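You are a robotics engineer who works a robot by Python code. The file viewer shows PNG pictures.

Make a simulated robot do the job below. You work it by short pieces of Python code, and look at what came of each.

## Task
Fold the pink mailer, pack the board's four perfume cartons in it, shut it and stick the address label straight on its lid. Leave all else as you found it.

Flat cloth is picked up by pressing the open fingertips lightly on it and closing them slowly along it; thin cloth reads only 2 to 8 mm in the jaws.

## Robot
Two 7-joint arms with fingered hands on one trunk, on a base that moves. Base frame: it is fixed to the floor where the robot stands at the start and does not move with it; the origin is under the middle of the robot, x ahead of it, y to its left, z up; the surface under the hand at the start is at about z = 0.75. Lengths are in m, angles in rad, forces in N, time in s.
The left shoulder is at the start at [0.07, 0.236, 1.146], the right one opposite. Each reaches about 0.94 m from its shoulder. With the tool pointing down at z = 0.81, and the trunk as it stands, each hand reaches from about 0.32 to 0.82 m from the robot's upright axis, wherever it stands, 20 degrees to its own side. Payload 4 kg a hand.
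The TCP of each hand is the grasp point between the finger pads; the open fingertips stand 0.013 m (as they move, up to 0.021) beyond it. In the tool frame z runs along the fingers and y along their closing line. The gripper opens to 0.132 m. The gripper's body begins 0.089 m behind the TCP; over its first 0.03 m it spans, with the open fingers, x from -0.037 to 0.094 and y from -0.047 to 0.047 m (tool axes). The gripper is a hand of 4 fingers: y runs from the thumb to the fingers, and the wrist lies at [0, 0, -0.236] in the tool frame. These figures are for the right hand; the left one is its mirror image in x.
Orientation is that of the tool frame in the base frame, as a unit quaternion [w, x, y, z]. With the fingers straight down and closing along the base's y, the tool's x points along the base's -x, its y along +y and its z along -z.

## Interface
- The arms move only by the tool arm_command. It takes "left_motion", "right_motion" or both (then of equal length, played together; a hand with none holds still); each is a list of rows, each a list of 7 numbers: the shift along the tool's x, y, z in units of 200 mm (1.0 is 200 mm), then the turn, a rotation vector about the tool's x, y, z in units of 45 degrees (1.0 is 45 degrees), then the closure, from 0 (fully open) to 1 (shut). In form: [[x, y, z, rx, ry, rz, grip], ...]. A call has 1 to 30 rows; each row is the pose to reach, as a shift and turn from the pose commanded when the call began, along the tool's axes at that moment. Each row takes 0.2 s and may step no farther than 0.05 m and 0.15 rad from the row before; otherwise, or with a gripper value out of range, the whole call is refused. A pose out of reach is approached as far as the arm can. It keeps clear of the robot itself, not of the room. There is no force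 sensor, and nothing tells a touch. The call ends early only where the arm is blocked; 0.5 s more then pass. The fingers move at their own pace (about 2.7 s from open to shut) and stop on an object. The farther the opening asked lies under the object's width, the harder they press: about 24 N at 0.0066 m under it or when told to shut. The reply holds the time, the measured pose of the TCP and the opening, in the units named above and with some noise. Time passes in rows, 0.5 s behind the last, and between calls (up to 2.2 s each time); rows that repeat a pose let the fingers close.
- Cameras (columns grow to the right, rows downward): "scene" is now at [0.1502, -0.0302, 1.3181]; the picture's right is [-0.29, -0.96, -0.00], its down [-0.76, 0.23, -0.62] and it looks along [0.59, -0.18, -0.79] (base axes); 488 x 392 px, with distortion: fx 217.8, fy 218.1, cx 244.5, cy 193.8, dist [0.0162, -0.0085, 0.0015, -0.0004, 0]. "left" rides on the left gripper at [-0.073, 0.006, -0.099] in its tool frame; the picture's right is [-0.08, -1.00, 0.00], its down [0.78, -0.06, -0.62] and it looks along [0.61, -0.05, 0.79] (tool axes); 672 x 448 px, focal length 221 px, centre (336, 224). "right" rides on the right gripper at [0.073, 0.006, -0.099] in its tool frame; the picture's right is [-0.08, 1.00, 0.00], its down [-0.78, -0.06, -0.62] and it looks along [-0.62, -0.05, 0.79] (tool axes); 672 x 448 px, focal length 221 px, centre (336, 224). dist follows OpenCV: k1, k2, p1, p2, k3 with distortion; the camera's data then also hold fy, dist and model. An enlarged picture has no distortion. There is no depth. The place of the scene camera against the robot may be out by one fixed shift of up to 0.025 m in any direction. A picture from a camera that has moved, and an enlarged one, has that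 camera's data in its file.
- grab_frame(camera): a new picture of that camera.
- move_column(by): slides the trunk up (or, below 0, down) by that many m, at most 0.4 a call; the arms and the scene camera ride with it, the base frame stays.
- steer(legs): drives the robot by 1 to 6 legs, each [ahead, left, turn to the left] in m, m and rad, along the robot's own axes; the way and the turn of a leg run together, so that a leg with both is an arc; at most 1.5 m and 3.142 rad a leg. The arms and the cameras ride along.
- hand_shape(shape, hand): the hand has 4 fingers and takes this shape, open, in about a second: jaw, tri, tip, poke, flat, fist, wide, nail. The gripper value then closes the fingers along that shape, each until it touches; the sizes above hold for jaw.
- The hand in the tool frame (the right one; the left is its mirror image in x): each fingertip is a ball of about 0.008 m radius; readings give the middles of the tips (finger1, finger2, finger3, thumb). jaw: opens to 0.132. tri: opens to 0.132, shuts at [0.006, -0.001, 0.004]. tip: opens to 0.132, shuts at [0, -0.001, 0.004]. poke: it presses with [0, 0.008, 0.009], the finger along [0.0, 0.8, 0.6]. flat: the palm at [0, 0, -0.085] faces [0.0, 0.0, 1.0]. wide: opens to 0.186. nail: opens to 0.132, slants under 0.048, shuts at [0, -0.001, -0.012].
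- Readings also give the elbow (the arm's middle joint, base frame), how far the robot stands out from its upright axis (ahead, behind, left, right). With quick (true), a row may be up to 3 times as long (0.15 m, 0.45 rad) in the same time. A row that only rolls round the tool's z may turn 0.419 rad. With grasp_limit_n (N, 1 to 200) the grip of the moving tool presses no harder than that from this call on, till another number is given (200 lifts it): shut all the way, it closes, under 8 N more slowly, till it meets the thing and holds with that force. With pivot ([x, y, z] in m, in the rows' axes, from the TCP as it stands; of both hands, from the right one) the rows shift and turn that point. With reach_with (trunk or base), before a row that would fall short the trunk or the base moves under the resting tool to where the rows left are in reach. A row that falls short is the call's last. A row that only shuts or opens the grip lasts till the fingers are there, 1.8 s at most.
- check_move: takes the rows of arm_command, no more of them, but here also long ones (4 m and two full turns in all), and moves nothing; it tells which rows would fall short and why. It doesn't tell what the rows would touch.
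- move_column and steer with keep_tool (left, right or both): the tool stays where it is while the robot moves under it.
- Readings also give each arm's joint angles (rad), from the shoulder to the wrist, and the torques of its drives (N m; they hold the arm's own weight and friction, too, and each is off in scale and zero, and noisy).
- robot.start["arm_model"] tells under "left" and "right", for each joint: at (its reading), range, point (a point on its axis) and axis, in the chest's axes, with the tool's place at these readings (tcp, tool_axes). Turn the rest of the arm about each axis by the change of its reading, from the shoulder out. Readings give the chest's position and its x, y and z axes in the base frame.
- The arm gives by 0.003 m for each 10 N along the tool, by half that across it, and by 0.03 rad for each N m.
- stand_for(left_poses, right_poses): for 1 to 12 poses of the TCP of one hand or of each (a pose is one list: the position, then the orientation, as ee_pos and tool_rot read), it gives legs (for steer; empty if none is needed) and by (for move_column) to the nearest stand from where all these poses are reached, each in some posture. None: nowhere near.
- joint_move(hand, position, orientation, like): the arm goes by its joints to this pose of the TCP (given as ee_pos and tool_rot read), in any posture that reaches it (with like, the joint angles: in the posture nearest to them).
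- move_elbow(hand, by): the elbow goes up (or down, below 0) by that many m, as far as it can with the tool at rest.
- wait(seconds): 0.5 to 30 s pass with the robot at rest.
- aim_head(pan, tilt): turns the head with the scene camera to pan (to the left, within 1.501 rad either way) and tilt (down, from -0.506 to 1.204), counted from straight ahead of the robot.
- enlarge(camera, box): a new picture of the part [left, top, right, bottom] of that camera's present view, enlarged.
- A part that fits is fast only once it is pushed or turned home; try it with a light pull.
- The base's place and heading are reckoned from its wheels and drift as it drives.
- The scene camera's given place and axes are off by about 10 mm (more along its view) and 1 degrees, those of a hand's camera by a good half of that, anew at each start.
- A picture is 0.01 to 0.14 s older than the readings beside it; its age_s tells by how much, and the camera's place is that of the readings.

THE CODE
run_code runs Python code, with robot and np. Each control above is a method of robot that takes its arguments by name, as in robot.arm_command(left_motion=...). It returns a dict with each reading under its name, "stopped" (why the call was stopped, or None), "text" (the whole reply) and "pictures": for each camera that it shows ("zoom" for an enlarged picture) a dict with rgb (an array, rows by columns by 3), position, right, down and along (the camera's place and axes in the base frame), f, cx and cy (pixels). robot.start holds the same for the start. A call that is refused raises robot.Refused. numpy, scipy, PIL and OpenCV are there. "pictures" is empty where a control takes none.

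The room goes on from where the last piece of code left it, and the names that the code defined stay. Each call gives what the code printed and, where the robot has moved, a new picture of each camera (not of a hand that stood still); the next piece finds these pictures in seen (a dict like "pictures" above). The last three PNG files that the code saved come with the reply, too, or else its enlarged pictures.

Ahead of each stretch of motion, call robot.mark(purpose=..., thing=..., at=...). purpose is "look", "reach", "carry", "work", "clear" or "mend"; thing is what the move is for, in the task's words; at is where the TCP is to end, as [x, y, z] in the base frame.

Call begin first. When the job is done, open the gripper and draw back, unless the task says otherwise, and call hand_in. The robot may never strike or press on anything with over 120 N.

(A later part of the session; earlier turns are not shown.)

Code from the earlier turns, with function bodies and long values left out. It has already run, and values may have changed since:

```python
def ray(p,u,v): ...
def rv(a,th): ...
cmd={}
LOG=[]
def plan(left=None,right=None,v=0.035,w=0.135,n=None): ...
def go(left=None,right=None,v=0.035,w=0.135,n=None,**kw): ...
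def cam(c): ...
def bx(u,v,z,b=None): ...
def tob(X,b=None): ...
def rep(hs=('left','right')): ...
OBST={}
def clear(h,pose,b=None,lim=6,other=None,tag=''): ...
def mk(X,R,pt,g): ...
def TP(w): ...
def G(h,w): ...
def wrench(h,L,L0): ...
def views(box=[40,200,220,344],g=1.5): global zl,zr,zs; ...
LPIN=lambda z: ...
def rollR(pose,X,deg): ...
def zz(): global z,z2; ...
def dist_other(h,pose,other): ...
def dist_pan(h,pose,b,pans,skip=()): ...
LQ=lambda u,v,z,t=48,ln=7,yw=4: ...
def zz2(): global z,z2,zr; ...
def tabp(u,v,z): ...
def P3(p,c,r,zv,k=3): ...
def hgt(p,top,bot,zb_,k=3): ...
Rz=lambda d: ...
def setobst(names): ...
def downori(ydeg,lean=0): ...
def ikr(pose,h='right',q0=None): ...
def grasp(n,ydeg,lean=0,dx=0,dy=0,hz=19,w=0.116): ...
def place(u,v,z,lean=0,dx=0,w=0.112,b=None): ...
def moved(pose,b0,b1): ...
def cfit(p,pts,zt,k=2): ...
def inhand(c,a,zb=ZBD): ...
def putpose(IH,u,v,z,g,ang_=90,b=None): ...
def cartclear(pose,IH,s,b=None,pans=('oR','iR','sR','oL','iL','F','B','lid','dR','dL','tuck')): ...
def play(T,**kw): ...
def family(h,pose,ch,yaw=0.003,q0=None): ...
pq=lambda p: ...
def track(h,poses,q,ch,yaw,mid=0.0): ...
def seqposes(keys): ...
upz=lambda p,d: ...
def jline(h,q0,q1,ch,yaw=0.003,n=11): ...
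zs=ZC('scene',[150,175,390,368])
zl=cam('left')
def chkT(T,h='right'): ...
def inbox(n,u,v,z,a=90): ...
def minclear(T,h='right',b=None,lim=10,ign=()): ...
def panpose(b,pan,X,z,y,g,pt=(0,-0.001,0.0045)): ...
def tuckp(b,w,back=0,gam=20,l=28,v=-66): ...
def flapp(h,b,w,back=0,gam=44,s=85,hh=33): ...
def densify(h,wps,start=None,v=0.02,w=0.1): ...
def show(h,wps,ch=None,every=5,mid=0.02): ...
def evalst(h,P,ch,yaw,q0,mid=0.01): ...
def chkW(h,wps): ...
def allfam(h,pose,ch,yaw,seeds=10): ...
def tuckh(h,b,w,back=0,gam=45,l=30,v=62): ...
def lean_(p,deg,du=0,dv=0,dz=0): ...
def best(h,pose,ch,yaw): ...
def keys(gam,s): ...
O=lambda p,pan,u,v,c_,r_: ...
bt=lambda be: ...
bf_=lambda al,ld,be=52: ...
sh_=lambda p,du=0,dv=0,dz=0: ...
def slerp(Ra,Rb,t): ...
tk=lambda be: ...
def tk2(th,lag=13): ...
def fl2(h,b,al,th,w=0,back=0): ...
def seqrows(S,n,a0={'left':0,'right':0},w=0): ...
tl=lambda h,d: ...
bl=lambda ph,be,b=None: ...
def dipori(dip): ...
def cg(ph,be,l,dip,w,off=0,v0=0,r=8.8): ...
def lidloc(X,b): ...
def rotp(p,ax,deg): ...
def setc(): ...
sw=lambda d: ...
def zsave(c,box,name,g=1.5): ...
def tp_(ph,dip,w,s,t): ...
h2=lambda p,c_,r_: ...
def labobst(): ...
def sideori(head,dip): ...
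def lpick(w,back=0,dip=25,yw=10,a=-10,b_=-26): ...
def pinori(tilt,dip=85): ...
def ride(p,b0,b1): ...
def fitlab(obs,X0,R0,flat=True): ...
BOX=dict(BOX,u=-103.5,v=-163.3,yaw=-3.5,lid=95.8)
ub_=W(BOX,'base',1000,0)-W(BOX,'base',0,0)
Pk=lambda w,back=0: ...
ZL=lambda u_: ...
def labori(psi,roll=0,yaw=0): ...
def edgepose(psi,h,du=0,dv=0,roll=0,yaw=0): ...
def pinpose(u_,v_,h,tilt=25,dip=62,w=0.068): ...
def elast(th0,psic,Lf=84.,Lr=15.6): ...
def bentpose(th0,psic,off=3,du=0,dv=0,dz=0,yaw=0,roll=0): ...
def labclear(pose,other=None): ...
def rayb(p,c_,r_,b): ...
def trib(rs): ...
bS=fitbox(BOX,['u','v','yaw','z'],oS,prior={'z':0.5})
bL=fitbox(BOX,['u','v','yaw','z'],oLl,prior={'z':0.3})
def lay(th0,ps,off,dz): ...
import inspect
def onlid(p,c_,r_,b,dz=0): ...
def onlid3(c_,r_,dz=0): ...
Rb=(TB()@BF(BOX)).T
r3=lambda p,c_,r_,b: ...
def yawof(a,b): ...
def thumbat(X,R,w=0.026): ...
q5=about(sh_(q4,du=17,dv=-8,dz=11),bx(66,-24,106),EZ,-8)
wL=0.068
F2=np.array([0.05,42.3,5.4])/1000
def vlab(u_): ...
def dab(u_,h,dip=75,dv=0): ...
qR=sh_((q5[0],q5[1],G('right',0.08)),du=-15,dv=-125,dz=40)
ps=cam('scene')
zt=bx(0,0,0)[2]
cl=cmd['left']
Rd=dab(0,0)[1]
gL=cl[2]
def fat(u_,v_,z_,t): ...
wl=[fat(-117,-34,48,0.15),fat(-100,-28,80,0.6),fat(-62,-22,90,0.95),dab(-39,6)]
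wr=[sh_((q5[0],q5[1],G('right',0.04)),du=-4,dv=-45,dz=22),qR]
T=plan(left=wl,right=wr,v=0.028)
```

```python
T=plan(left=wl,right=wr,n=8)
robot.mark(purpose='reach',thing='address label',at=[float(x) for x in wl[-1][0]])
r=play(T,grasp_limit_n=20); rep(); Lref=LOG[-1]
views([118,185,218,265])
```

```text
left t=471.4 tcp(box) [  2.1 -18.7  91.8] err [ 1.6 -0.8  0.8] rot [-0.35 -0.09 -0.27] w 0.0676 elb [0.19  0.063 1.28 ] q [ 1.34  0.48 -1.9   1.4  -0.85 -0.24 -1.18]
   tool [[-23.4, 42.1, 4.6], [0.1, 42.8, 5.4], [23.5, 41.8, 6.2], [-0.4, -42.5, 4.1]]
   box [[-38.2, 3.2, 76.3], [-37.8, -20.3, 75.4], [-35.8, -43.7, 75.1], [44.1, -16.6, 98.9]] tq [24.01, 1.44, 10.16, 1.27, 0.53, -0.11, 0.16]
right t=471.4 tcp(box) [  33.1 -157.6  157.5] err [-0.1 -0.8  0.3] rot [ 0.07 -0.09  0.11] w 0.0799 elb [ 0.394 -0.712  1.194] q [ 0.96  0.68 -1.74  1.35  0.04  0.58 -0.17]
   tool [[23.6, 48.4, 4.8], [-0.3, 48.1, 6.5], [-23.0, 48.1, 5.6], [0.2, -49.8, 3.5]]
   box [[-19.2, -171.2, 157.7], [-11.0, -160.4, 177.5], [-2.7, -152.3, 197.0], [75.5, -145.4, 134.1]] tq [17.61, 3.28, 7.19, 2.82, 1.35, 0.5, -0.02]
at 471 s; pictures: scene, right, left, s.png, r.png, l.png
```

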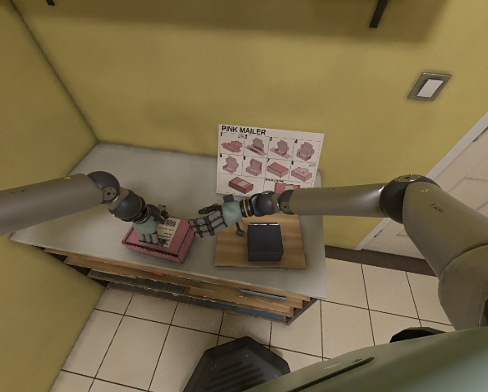

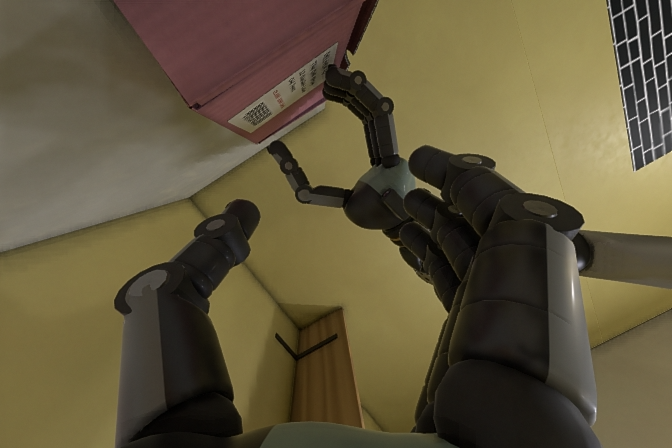

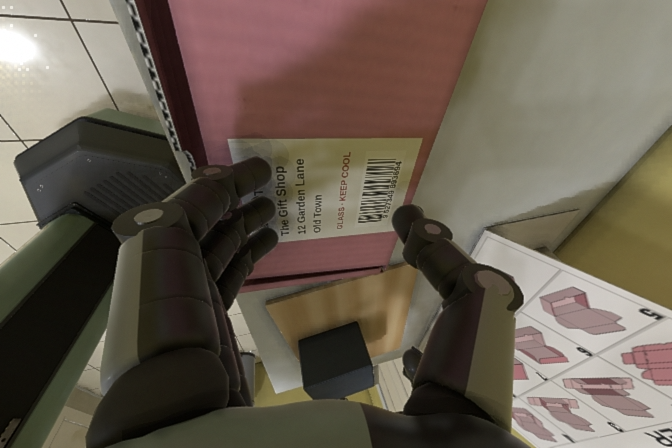

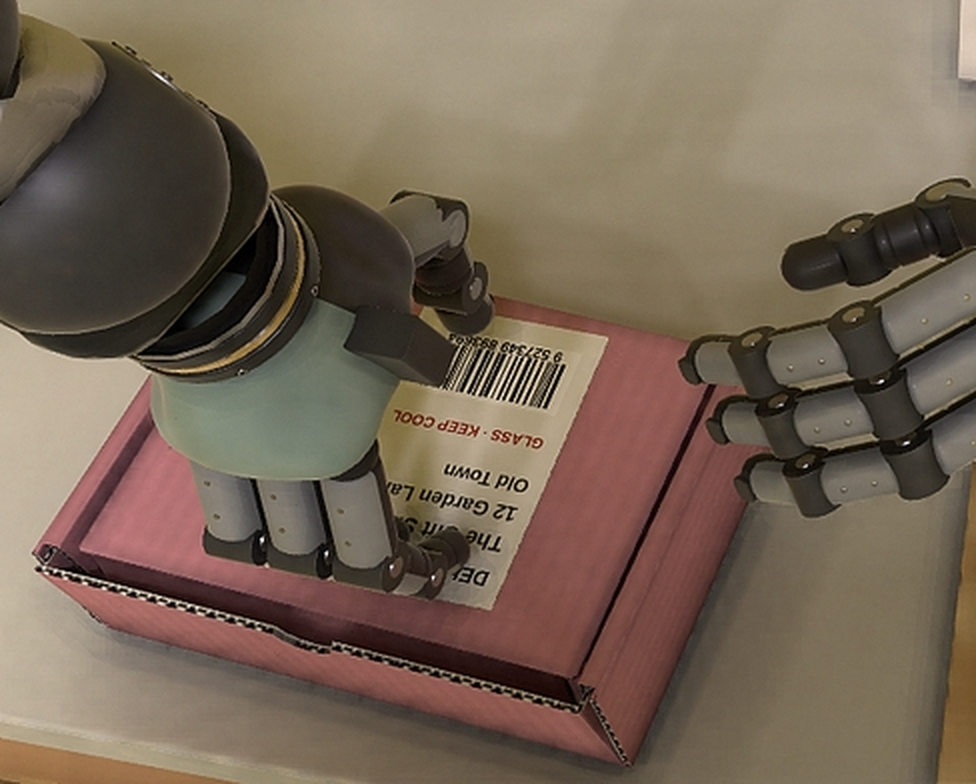

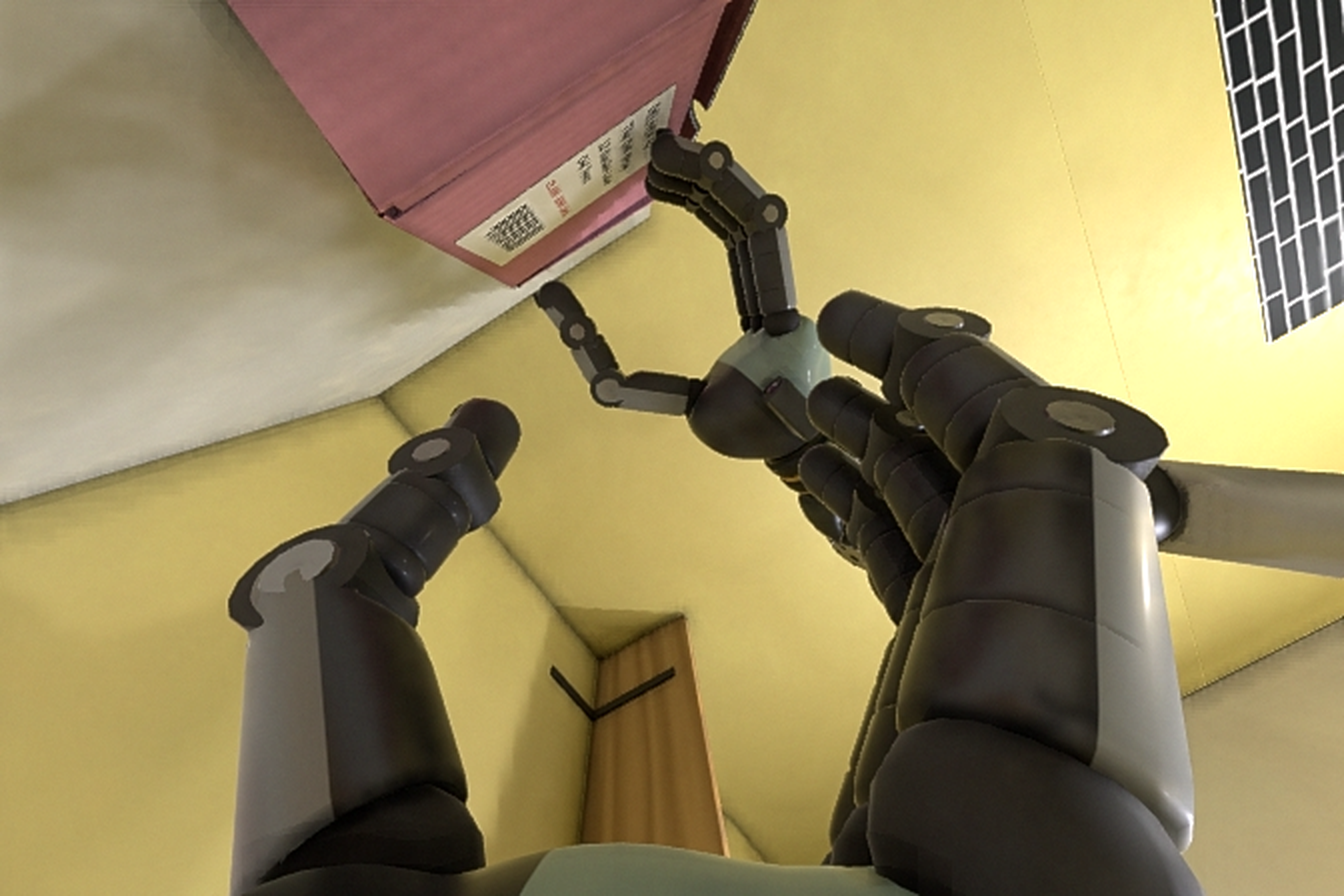

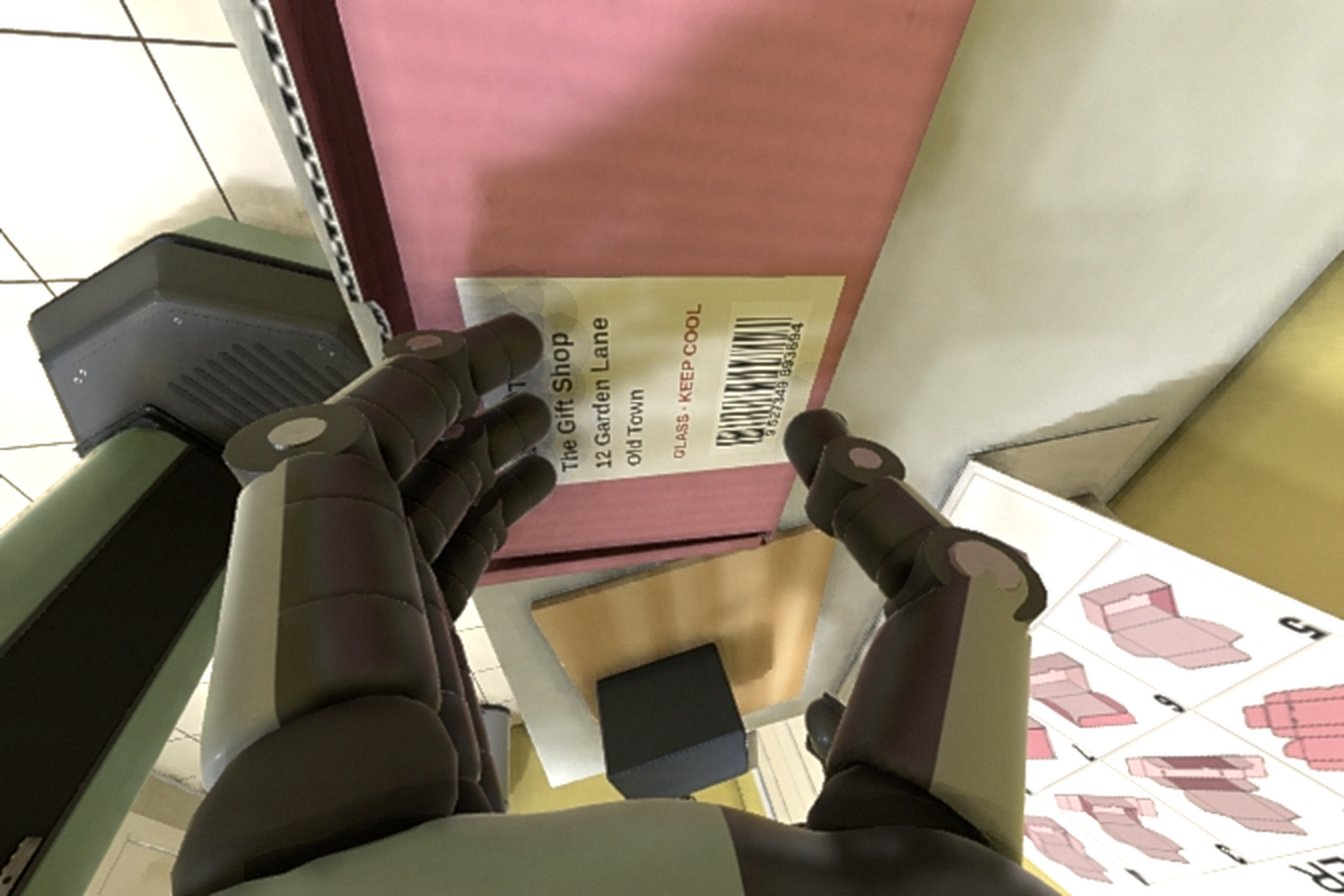

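```python
NR,FR=onlid(zs,493,609,bS,0.8),onlid(zs,608,337,bS,0.8); print(NR,FR,np.degrees(np.arctan2((FR-NR)[1],(FR-NR)[0])))
a,b=onlid(zs,578,676,bS),onlid(zs,712,385,bS); print('lid right edge',a,b,np.degrees(np.arctan2((b-a)[1],(b-a)[0])))
NL,FL=onlid(zl,455,278,bL,0.8),onlid(zl,846,276,bL,0.8); print(NL,FL,np.degrees(np.arctan2((FL-NL)[1],(FL-NL)[0])))
print('lid edges in left cam',yawof(onlid(zl,336,0,bL),onlid(zl,413,328,bL)),yawof(onlid(zl,974,0,bL),onlid(zl,812,405,bL)))
p1=dab(-39,-6)
robot.mark(purpose='work',thing='address label',at=[float(x) for x in p1[0]])
r=go(left=[p1],n=3); rep(); print(wrench('left',LOG[-1],Lref))
```

```text
[-45.4 -58.5  59.6] [ 67.9 -52.3  63.4] 3.1322143578635617
lid right edge [-60.5 -98.   58.3] [ 58.6 -99.2  62.3] -0.5772679173644297
[-52.2  17.6  59.4] [61.8 22.  63.2] 2.2103189243539036
lid edges in left cam -1.7 -2.7
left t=472.7 tcp(box) [  0.3 -18.9  84.4] err [-0.2 -0.9  5.4] rot [-0.38  0.57 -0.27] w 0.0674 elb [0.196 0.056 1.278] q [ 1.32  0.47 -1.91  1.37 -0.85 -0.22 -1.19]
   tool [[-22.7, 41.2, 4.8], [0.4, 41.2, 5.0], [23.5, 42.8, 4.9], [-0.4, -42.5, 4.1]]
   box [[-39.2, 2.3, 69.3], [-38.3, -20.8, 69.3], [-39.0, -44.0, 69.1], [42.4, -16.9, 91.0]] tq [20.36, 0.93, 7.42, 0.78, 0.59, -0.1, 0.27]
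right t=472.7 tcp(box) [  32.7 -157.2  156.4] err [-0.5 -0.4 -0.8] rot [ 0.06 -0.22  0.02] w 0.08 elb [ 0.395 -0.71   1.194] q [ 0.96  0.68 -1.74  1.35  0.04  0.58 -0.17]
   tool [[23.6, 48.4, 4.8], [-0.3, 48.1, 6.5], [-23.0, 48.1, 5.6], [0.2, -49.8, 3.5]]
   box [[-19.6, -170.8, 156.5], [-11.5, -160.0, 176.3], [-3.2, -152.0, 195.8], [75.1, -145.1, 133.1]] tq [17.31, 2.67, 7.25, 2.67, 1.38, 0.58, -0.02]
(array([-2.4,  0.3, 10. ]), array([-0.07,  0.05, -0.13]), array([-2.7, -0. , 10.2]), array([ 0.49, -0.17, -0.43,  0.09,  0.04,  0.02,  0.11]))
at 473 s; pictures: scene, left
```

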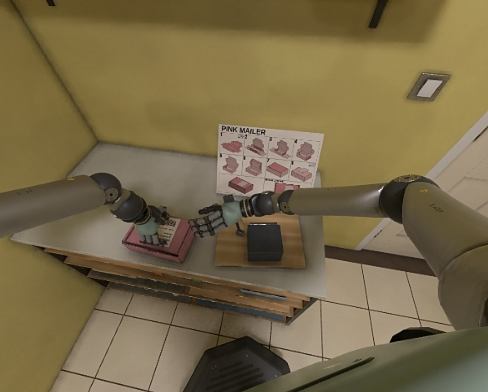

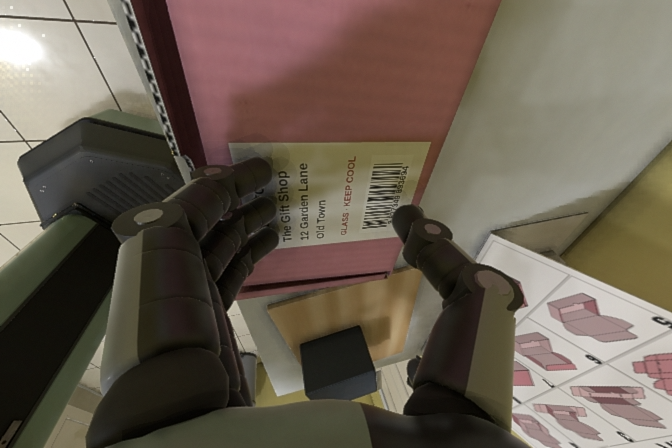

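```python
z3=zsave('left',[130,0,530,300],'c.png',1.3)
z2=zsave('scene',[152,212,200,262],'b.png',1.5)
z4=zsave('right',[180,20,380,153],'a.png',1.8)
```

```text
at 473 s; pictures: c.png, b.png, a.png
```

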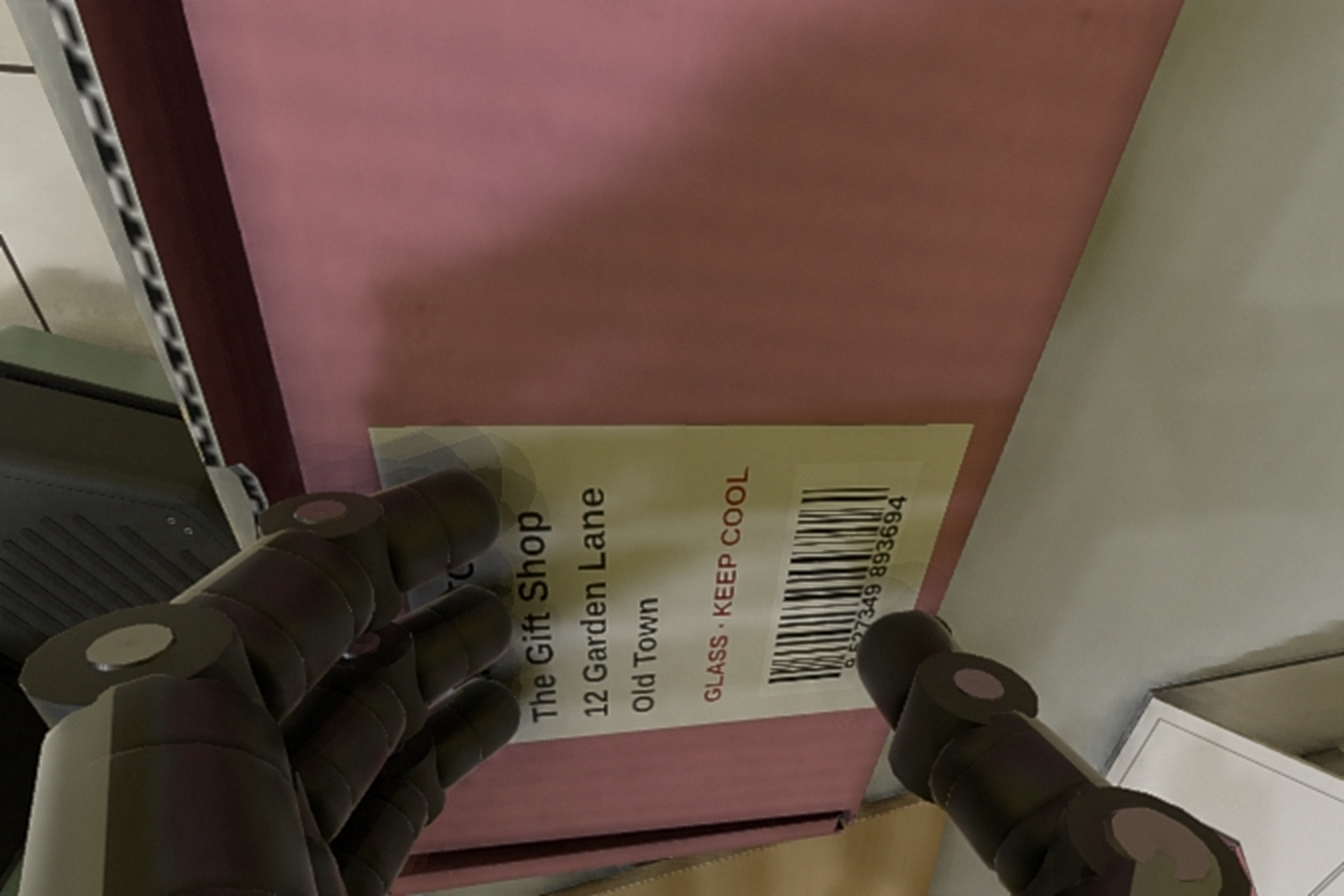

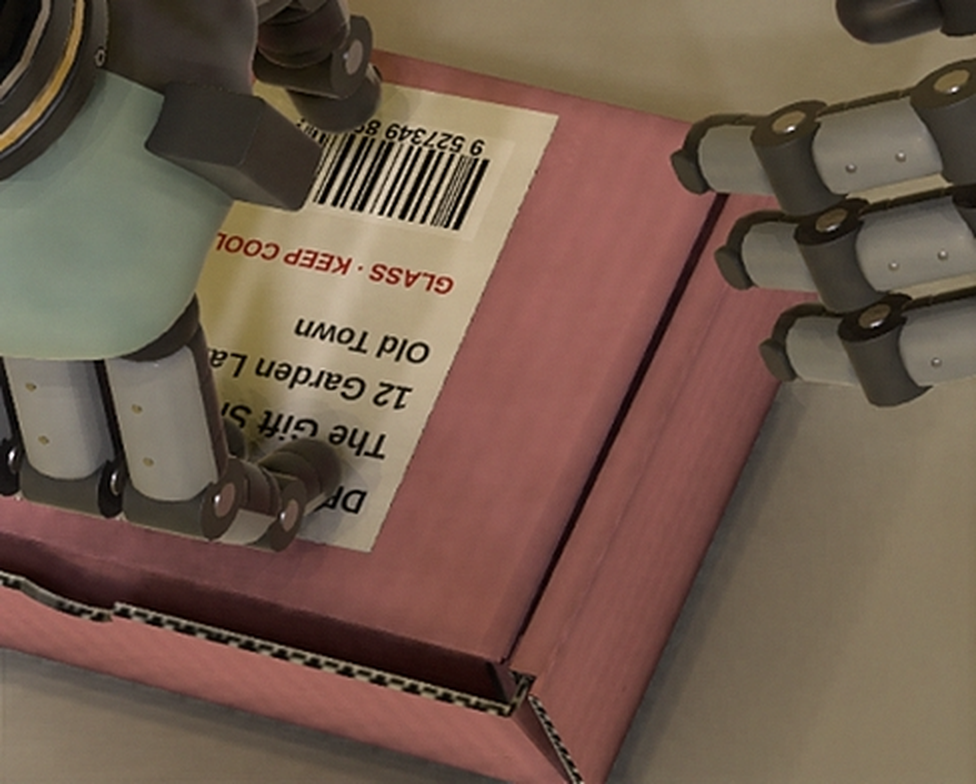

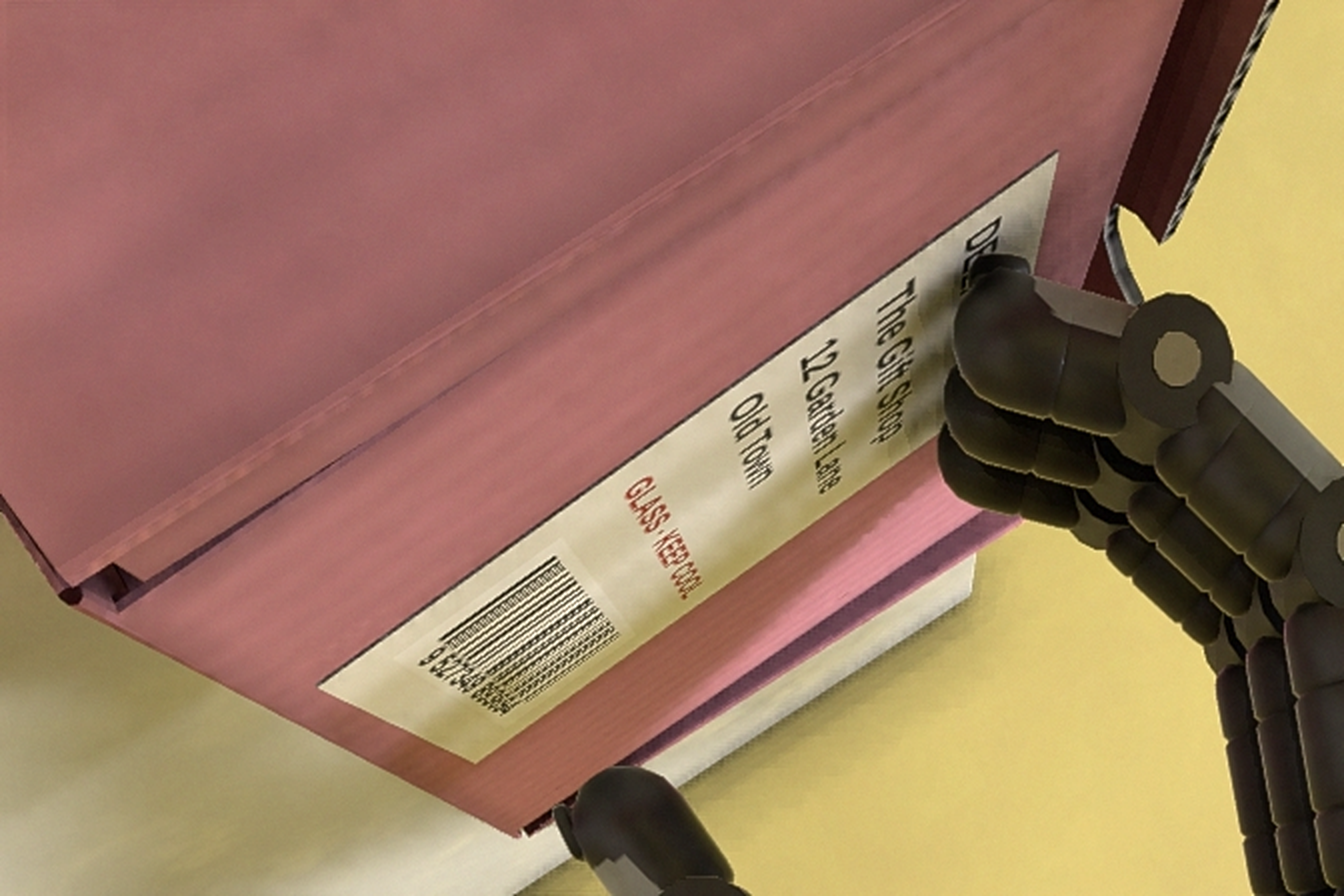

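```python
def dirn(p,b,a_,b_,dz=0):
    A=onlid(p,*a_,b,dz); B=onlid(p,*b_,b,dz); d=B-A; an=np.degrees(np.arctan2(d[1],d[0])); an=(an+45)%90-45
    return round(float(an),1),A[:2].tolist(),B[:2].tolist()
print('LEFT')
print(' lab left',dirn(z3,bL,(368,428),(973,424),0.8)); print(' lab right',dirn(z3,bL,(515,743),(872,709),0.8)); print(' lab far',dirn(z3,bL,(973,424),(918,611),0.8))
print(' lid front',dirn(z3,bL,(184,0),(305,490))); print(' lid back',dirn(z3,bL,(1184,0),(938,612))); print(' lid right',dirn(z3,bL,(412,856),(838,812)))
print('SCENE')
print(' lab right',dirn(z2,bS,(371,551),(558,115),0.8)); print(' lab far',dirn(z2,bS,(384,82),(558,115),0.8)); print(' lab front',dirn(z2,bS,(0,498),(371,551),0.8))
print(' lid right',dirn(z2,bS,(508,660),(722,195))); print(' lid back',dirn(z2,bS,(375,51),(690,122))); print(' lid front',dirn(z2,bS,(0,533),(498,661)))
print('RIGHT')
print(' lab right',dirn(z4,BOX,(1058,152),(317,685),0.8)); print(' lab far',dirn(z4,BOX,(317,685),(475,763),0.8)); print(' lid back',dirn(z4,BOX,(80,610),(517,837))); print(' lid front',dirn(z4,BOX,(1184,0),(1085,285)));print(' lid right',dirn(z4,BOX,(120,611),(400,420)))
```

```text
LEFT
 lab left (2.1, [-50.8, 17.4], [62.1, 21.5])
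 lab right (1.6, [-31.7, -57.4], [62.2, -54.8])
 lab far (4.0, [62.1, 21.5], [65.2, -23.3])
 lid front (-1.0, [-61.9, 66.6], [-63.0, 6.1])
 lid back (-0.6, [72.8, 83.6], [71.6, -24.4])
 lid right (-0.6, [-60.9, -97.2], [63.8, -98.6])
SCENE
 lab right (2.8, [-45.3, -58.1], [68.3, -52.5])
 lab far (2.5, [66.3, -7.5], [68.3, -52.5])
 lab front (5.9, [-54.3, 28.4], [-45.3, -58.1])
 lid right (-0.5, [-60.8, -98.0], [58.1, -99.1])
 lid back (0.3, [74.3, -1.1], [74.8, -83.9])
 lid front (0.0, [-61.6, 24.6], [-61.5, -96.0])
RIGHT
 lab right (2.6, [-48.4, -63.6], [64.3, -58.5])
 lab far (2.5, [64.3, -58.5], [61.0, 17.4])
 lid back (0.2, [71.1, -108.1], [70.4, 95.4])
 lid front (0.5, [-63.6, -77.4], [-64.2, -7.3])
 lid right (-1.2, [69.1, -103.3], [36.0, -102.6])
at 473 s; pictures: none, as the robot has not moved
```

```python
def vlab(u_): return -20.2+(u_+47.3)*np.tan(np.radians(2.6))
HP=-11.5
def press(u_): return [dab(u_-0.5,-5),dab(u_-1.2,HP),dab(u_-1.2,HP)]
def hop(a,b): return [dab(a,3),dab((a+b)/2,9),dab(b,4)]
seq=[dab(-40,HP),dab(-40,HP)]+hop(-39,-18)+press(-18)
robot.mark(purpose='work',thing='address label',at=[float(x) for x in seq[-1][0]])
r=play({'left':seq}); rep(); print(wrench('left',LOG[-1],Lref)[2])
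views([118,185,218,265])
```

```text
left t=474.8 tcp(box) [ 21.3 -18.1  84.9] err [ 1.  -0.9 10.7] rot [-0.01  1.16 -0.13] w 0.0661 elb [0.208 0.04  1.275] q [ 1.32  0.4  -1.9   1.26 -0.87 -0.18 -1.21]
   tool [[-22.7, 41.2, 4.8], [0.4, 41.2, 5.0], [23.0, 41.4, 5.0], [-0.4, -42.5, 4.1]]
   box [[-18.4, 3.0, 70.4], [-17.5, -20.0, 70.2], [-16.8, -42.6, 70.2], [63.5, -16.0, 91.1]] tq [14.41, 0.74, 4.31, 0.47, 0.81, -0.13, 0.23]
right t=474.8 tcp(box) [  31.6 -157.8  156.5] err [-1.7 -0.9 -0.7] rot [ 0.13 -0.16  0.05] w 0.08 elb [ 0.399 -0.71   1.19 ] q [ 0.96  0.67 -1.74  1.34  0.04  0.58 -0.17]
   tool [[23.6, 48.4, 4.8], [-0.3, 48.1, 6.5], [-23.0, 48.1, 5.6], [0.2, -49.8, 3.5]]
   box [[-20.7, -171.5, 156.7], [-12.6, -160.6, 176.4], [-4.3, -152.6, 196.0], [74.0, -145.7, 133.2]] tq [17.59, 3.25, 7.06, 3.12, 1.35, 0.5, 0.0]
[-6.7 -0.2 24.2]
at 475 s; pictures: scene, left, s.png, r.png, l.png
```

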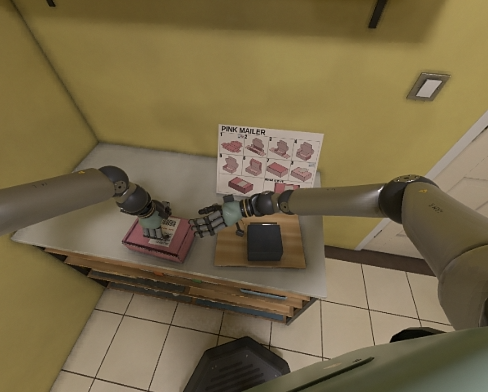

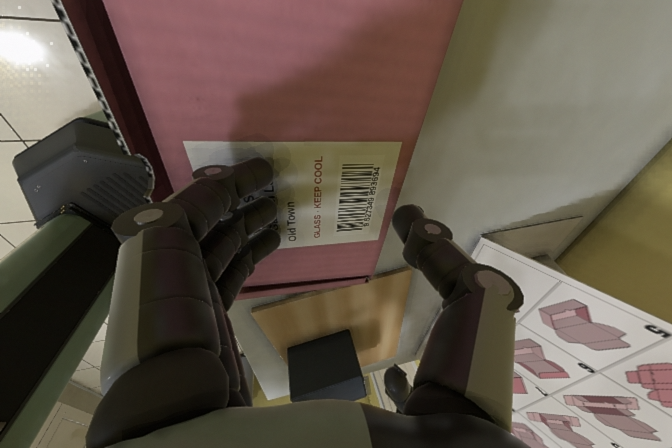

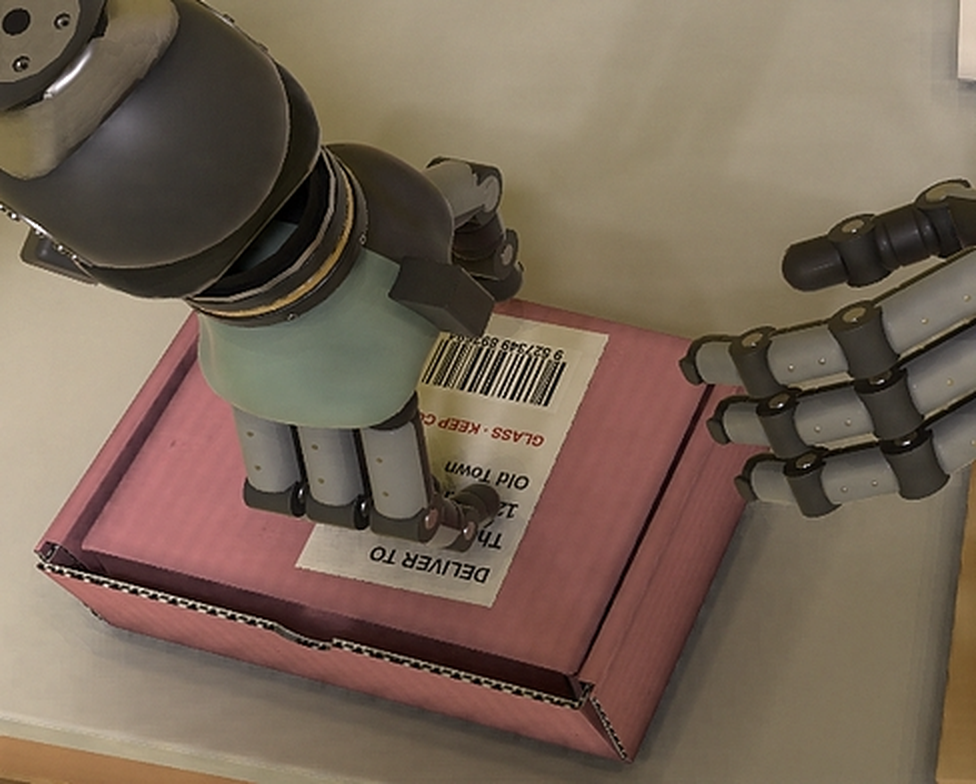

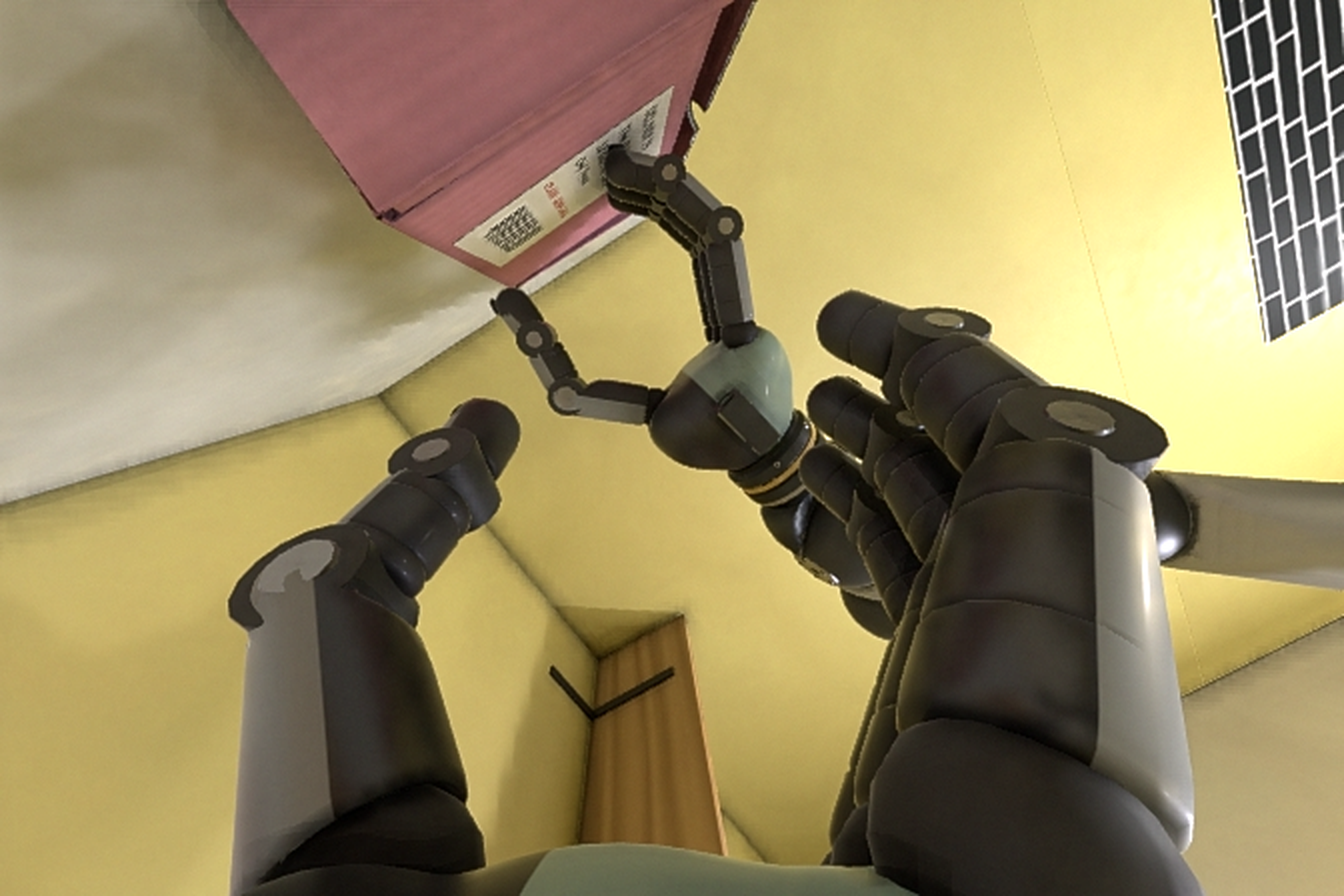

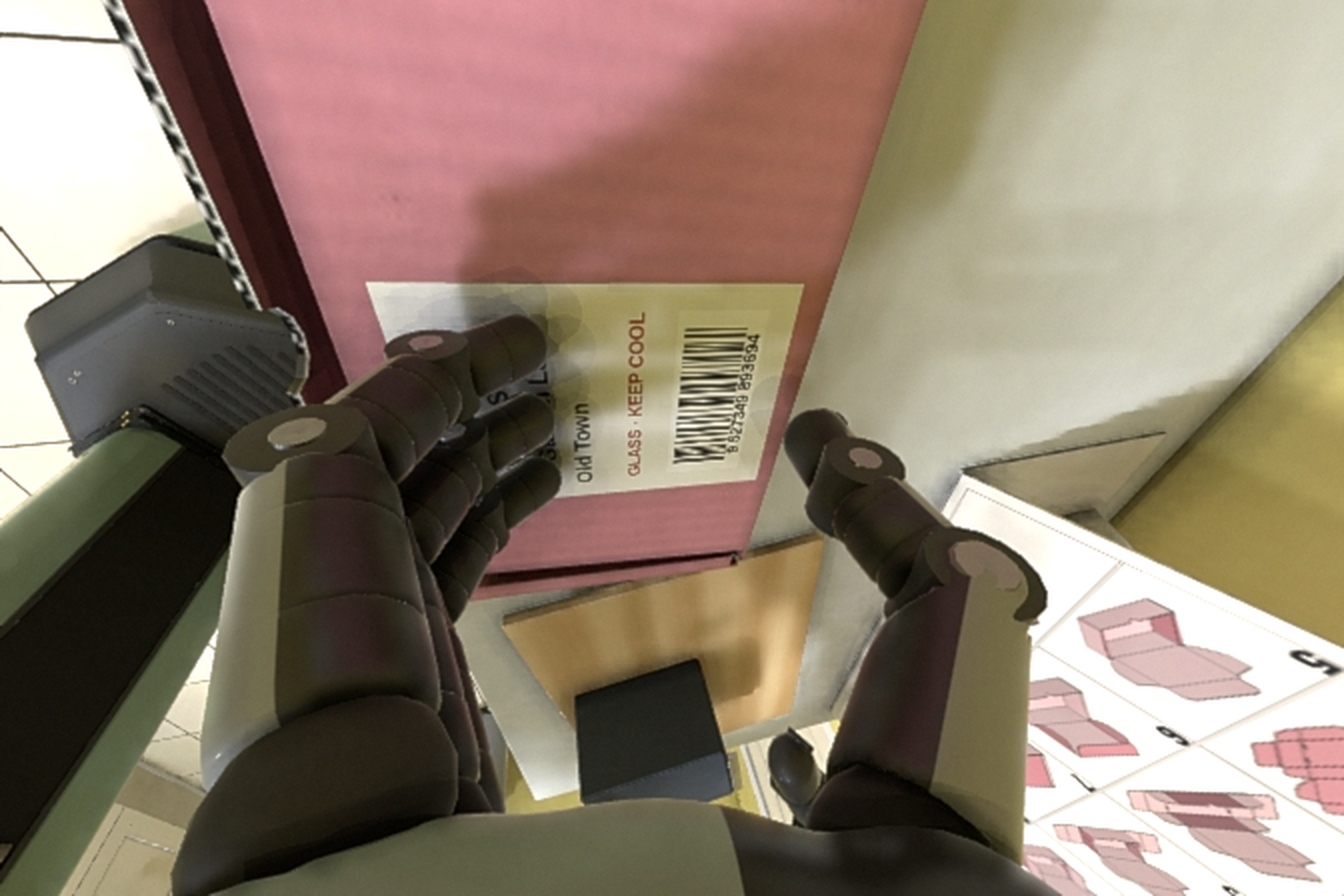

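```python
HP=-10.8
def press(u_): return [dab(u_-1.0,-5),dab(u_-2.2,HP),dab(u_-2.2,HP),dab(u_-2.2,HP)]
seq=[]; a=-18
for b in(2,21,40,60): seq+=hop(a,b)+press(b); a=b
print(len(seq)); chkT(seq,'left')
robot.mark(purpose='work',thing='address label',at=[float(x) for x in seq[-1][0]])
r=play({'left':seq}); rep(); print(wrench('left',LOG[-1],Lref)[2])
views([118,185,218,265])
```

```text
28
every row is in reach
left t=480.9 tcp(box) [ 97.4 -15.1  87.9] err [ 0.1 -1.4 10.5] rot [-0.02  0.99 -0.06] w 0.066 elb [ 0.253 -0.036  1.265] q [ 1.31  0.15 -1.9   0.81 -0.88 -0.   -1.33]
   tool [[-23.2, 40.4, 5.7], [0.3, 39.3, 4.3], [22.2, 39.8, 4.5], [-0.4, -42.5, 4.1]]
   box [[58.7, 6.5, 72.6], [60.4, -16.9, 74.2], [60.8, -38.8, 73.9], [139.6, -13.0, 94.2]] tq [15.79, 0.53, 4.0, 0.19, -0.07, 0.01, 0.23]
right t=480.9 tcp(box) [  31.8 -158.1  156.6] err [-1.4 -1.2 -0.6] rot [ 0.13 -0.16  0.05] w 0.08 elb [ 0.394 -0.713  1.194] q [ 0.96  0.67 -1.74  1.35  0.04  0.58 -0.17]
   tool [[23.6, 48.4, 4.8], [-0.3, 48.1, 6.5], [-23.0, 48.1, 5.6], [0.2, -49.8, 3.5]]
   box [[-20.5, -171.7, 156.8], [-12.4, -160.9, 176.5], [-4.1, -152.9, 196.1], [74.2, -146.0, 133.3]] tq [17.82, 3.64, 7.4, 2.87, 1.4, 0.55, -0.01]
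[-2.9 -1.5 18.5]
at 481 s; pictures: scene, left, s.png, r.png, l.png
```

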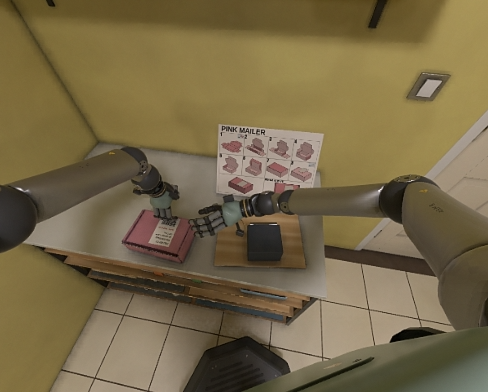

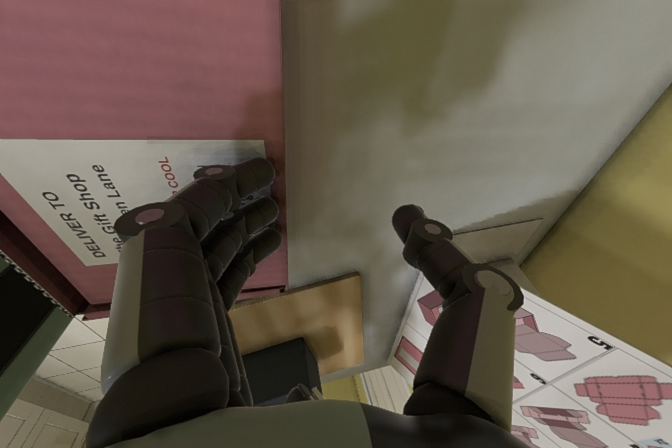

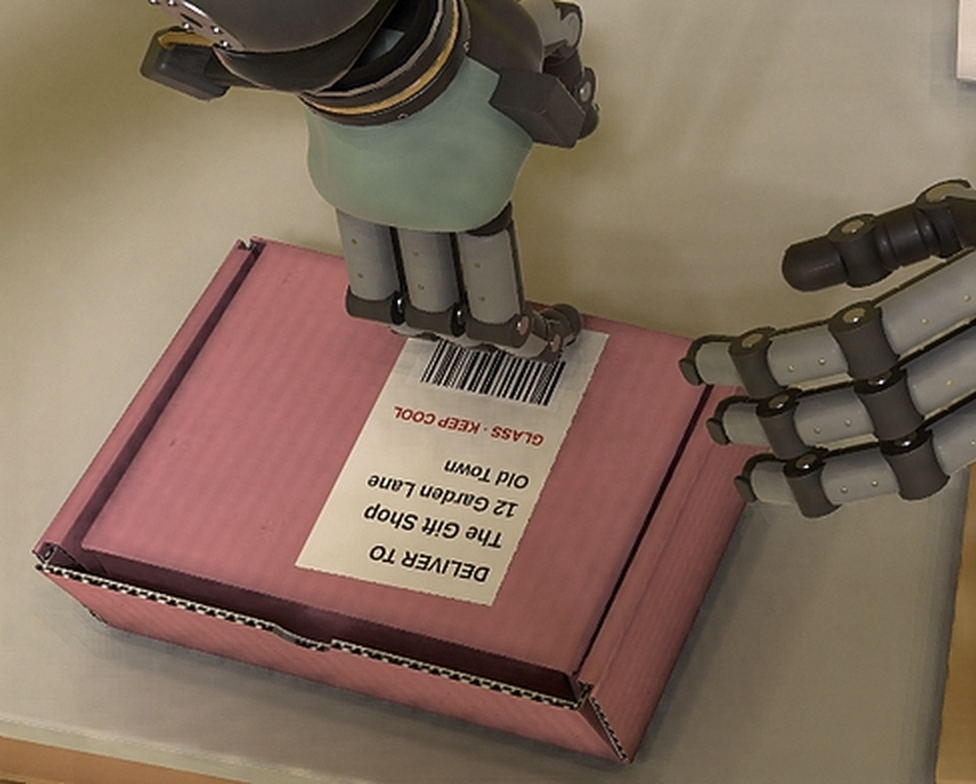

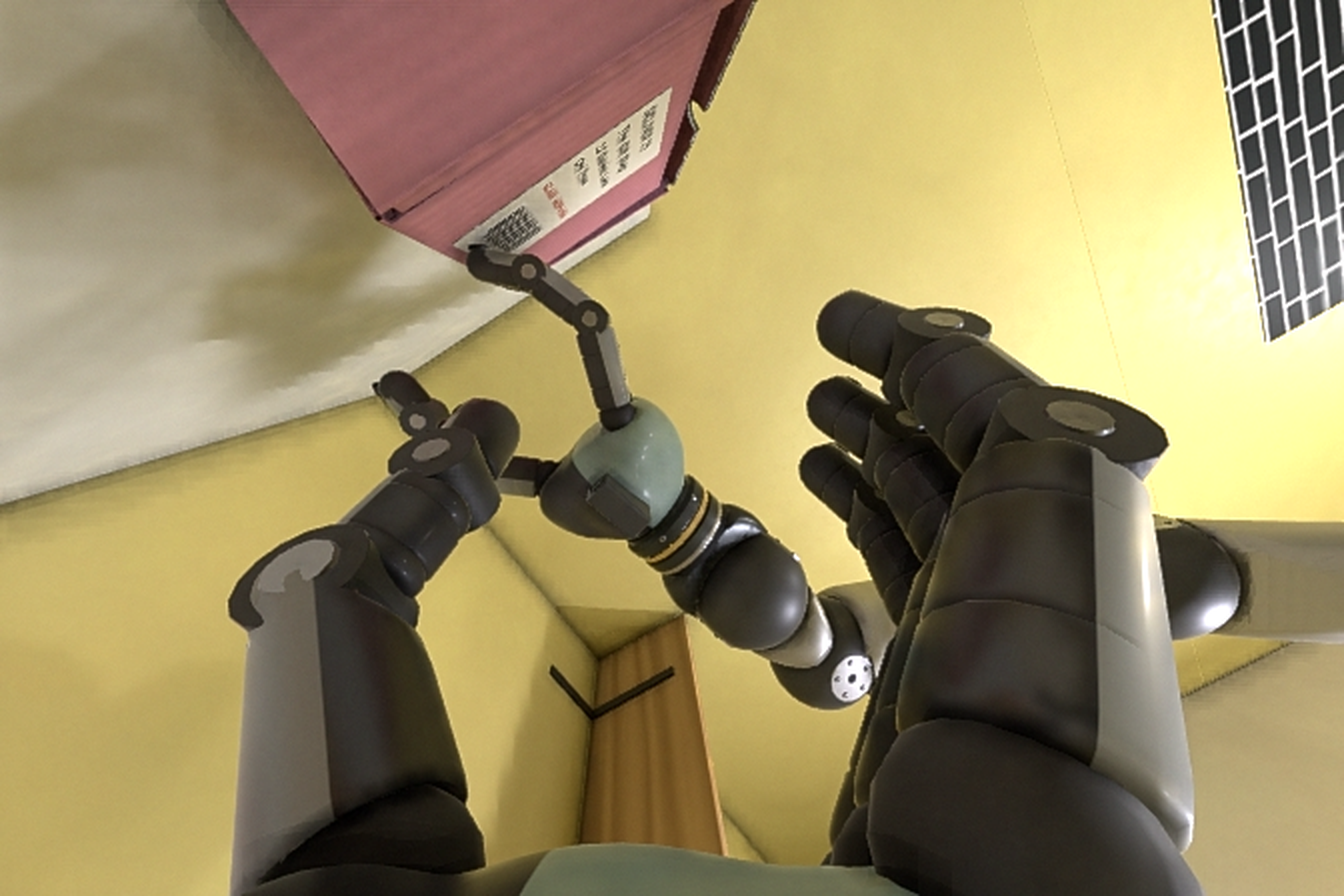

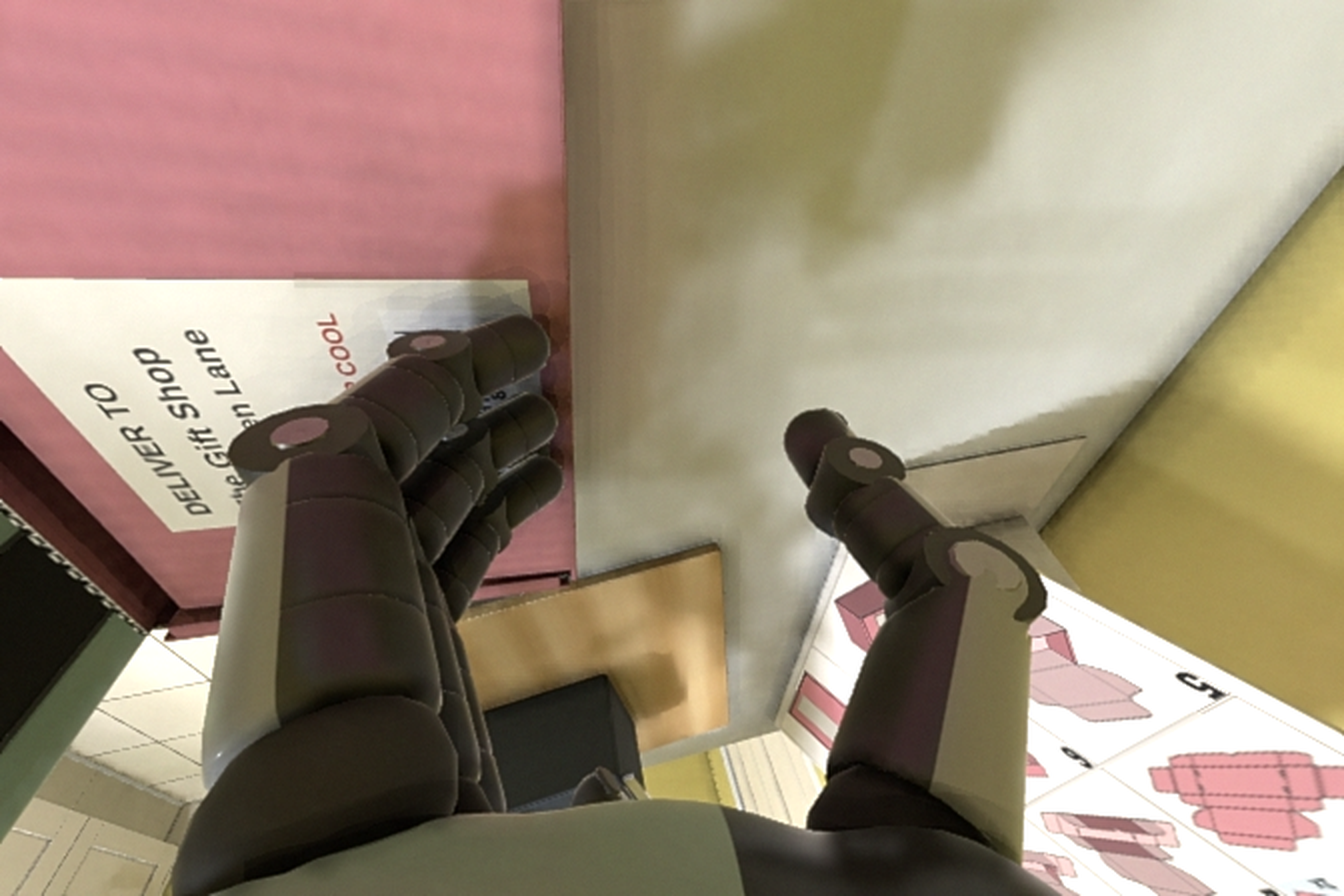

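```python
import io,contextlib
def clearmin(h,pose,ign=()):
    f=io.StringIO()
    with contextlib.redirect_stdout(f): clear(h,pose,BOX,40)
    it=[x for x in f.getvalue().split(']')[1].split() if not any(x.startswith(k) for k in ign)]
    return min([(int(x.split(':')[1]),x) for x in it]+[(40,'')])
Rc=cmd['right'][1]; print(np.round(Rb@Rc,2))
res=[]
strokes=[dab(u_,-5) for u_ in(60,35,10,-15,-38)]
for w_ in(0.04,0.06,0.08):
  for dd in(10,20,30,40):
    for ro in(0,-15,-30,15):
      for uu in(20,45):
        R=rv(ub_,np.radians(-dd))@Rc; R=rv(R[:,2],np.radians(ro))@R
        p=(bx(uu,-84,ZL(uu)+9.3)-R@TP(w_),R,G('right',w_))
        c_=clearmin('right',p,('thT',)); d_=min(dist_other('left',s_,p)[0] for s_ in strokes)
        res.append((min(c_[0]*2.5,d_),w_,dd,ro,uu,c_,round(d_),np.round(Rb@R[:,2],2).tolist()))
for x in sorted(res,key=lambda x:-x[0])[:12]: print(x)
```

```text
[[-0.36 -0.88 -0.33]
 [-0.39 -0.18  0.9 ]
 [-0.85  0.45 -0.28]]
(27.5, 0.08, 40, -30, 45, (11, 'thd-iR:11'), 28, [-0.33, 0.51, -0.79])
(25.0, 0.08, 40, -30, 20, (10, 'thd-iR:10'), 27, [-0.33, 0.51, -0.79])
(22.5, 0.06, 40, -30, 20, (9, 'f1T-oR:9'), 26, [-0.33, 0.51, -0.79])
(22.5, 0.06, 40, -30, 45, (9, 'f1T-oR:9'), 28, [-0.33, 0.51, -0.79])
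(17.5, 0.06, 30, -15, 45, (7, 'thd-dR:7'), 18, [-0.33, 0.64, -0.69])
(17.5, 0.06, 30, -30, 20, (7, 'f1T-oR:7'), 27, [-0.33, 0.64, -0.69])
(17.5, 0.06, 30, -30, 45, (7, 'f1T-oR:7'), 28, [-0.33, 0.64, -0.69])
(17.5, 0.08, 20, -30, 20, (7, 'thd-dR:7'), 27, [-0.33, 0.75, -0.57])
(17.5, 0.08, 20, -30, 45, (7, 'thd-dR:7'), 28, [-0.33, 0.75, -0.57])
(17.5, 0.08, 30, -15, 45, (7, 'thd-dR:7'), 18, [-0.33, 0.64, -0.69])
(17.5, 0.08, 30, -30, 20, (7, 'thd-dR:7'), 27, [-0.33, 0.64, -0.69])
(17.5, 0.08, 30, -30, 45, (7, 'thd-dR:7'), 28, [-0.33, 0.64, -0.69])
at 481 s; pictures: none, as the robot has not moved
```

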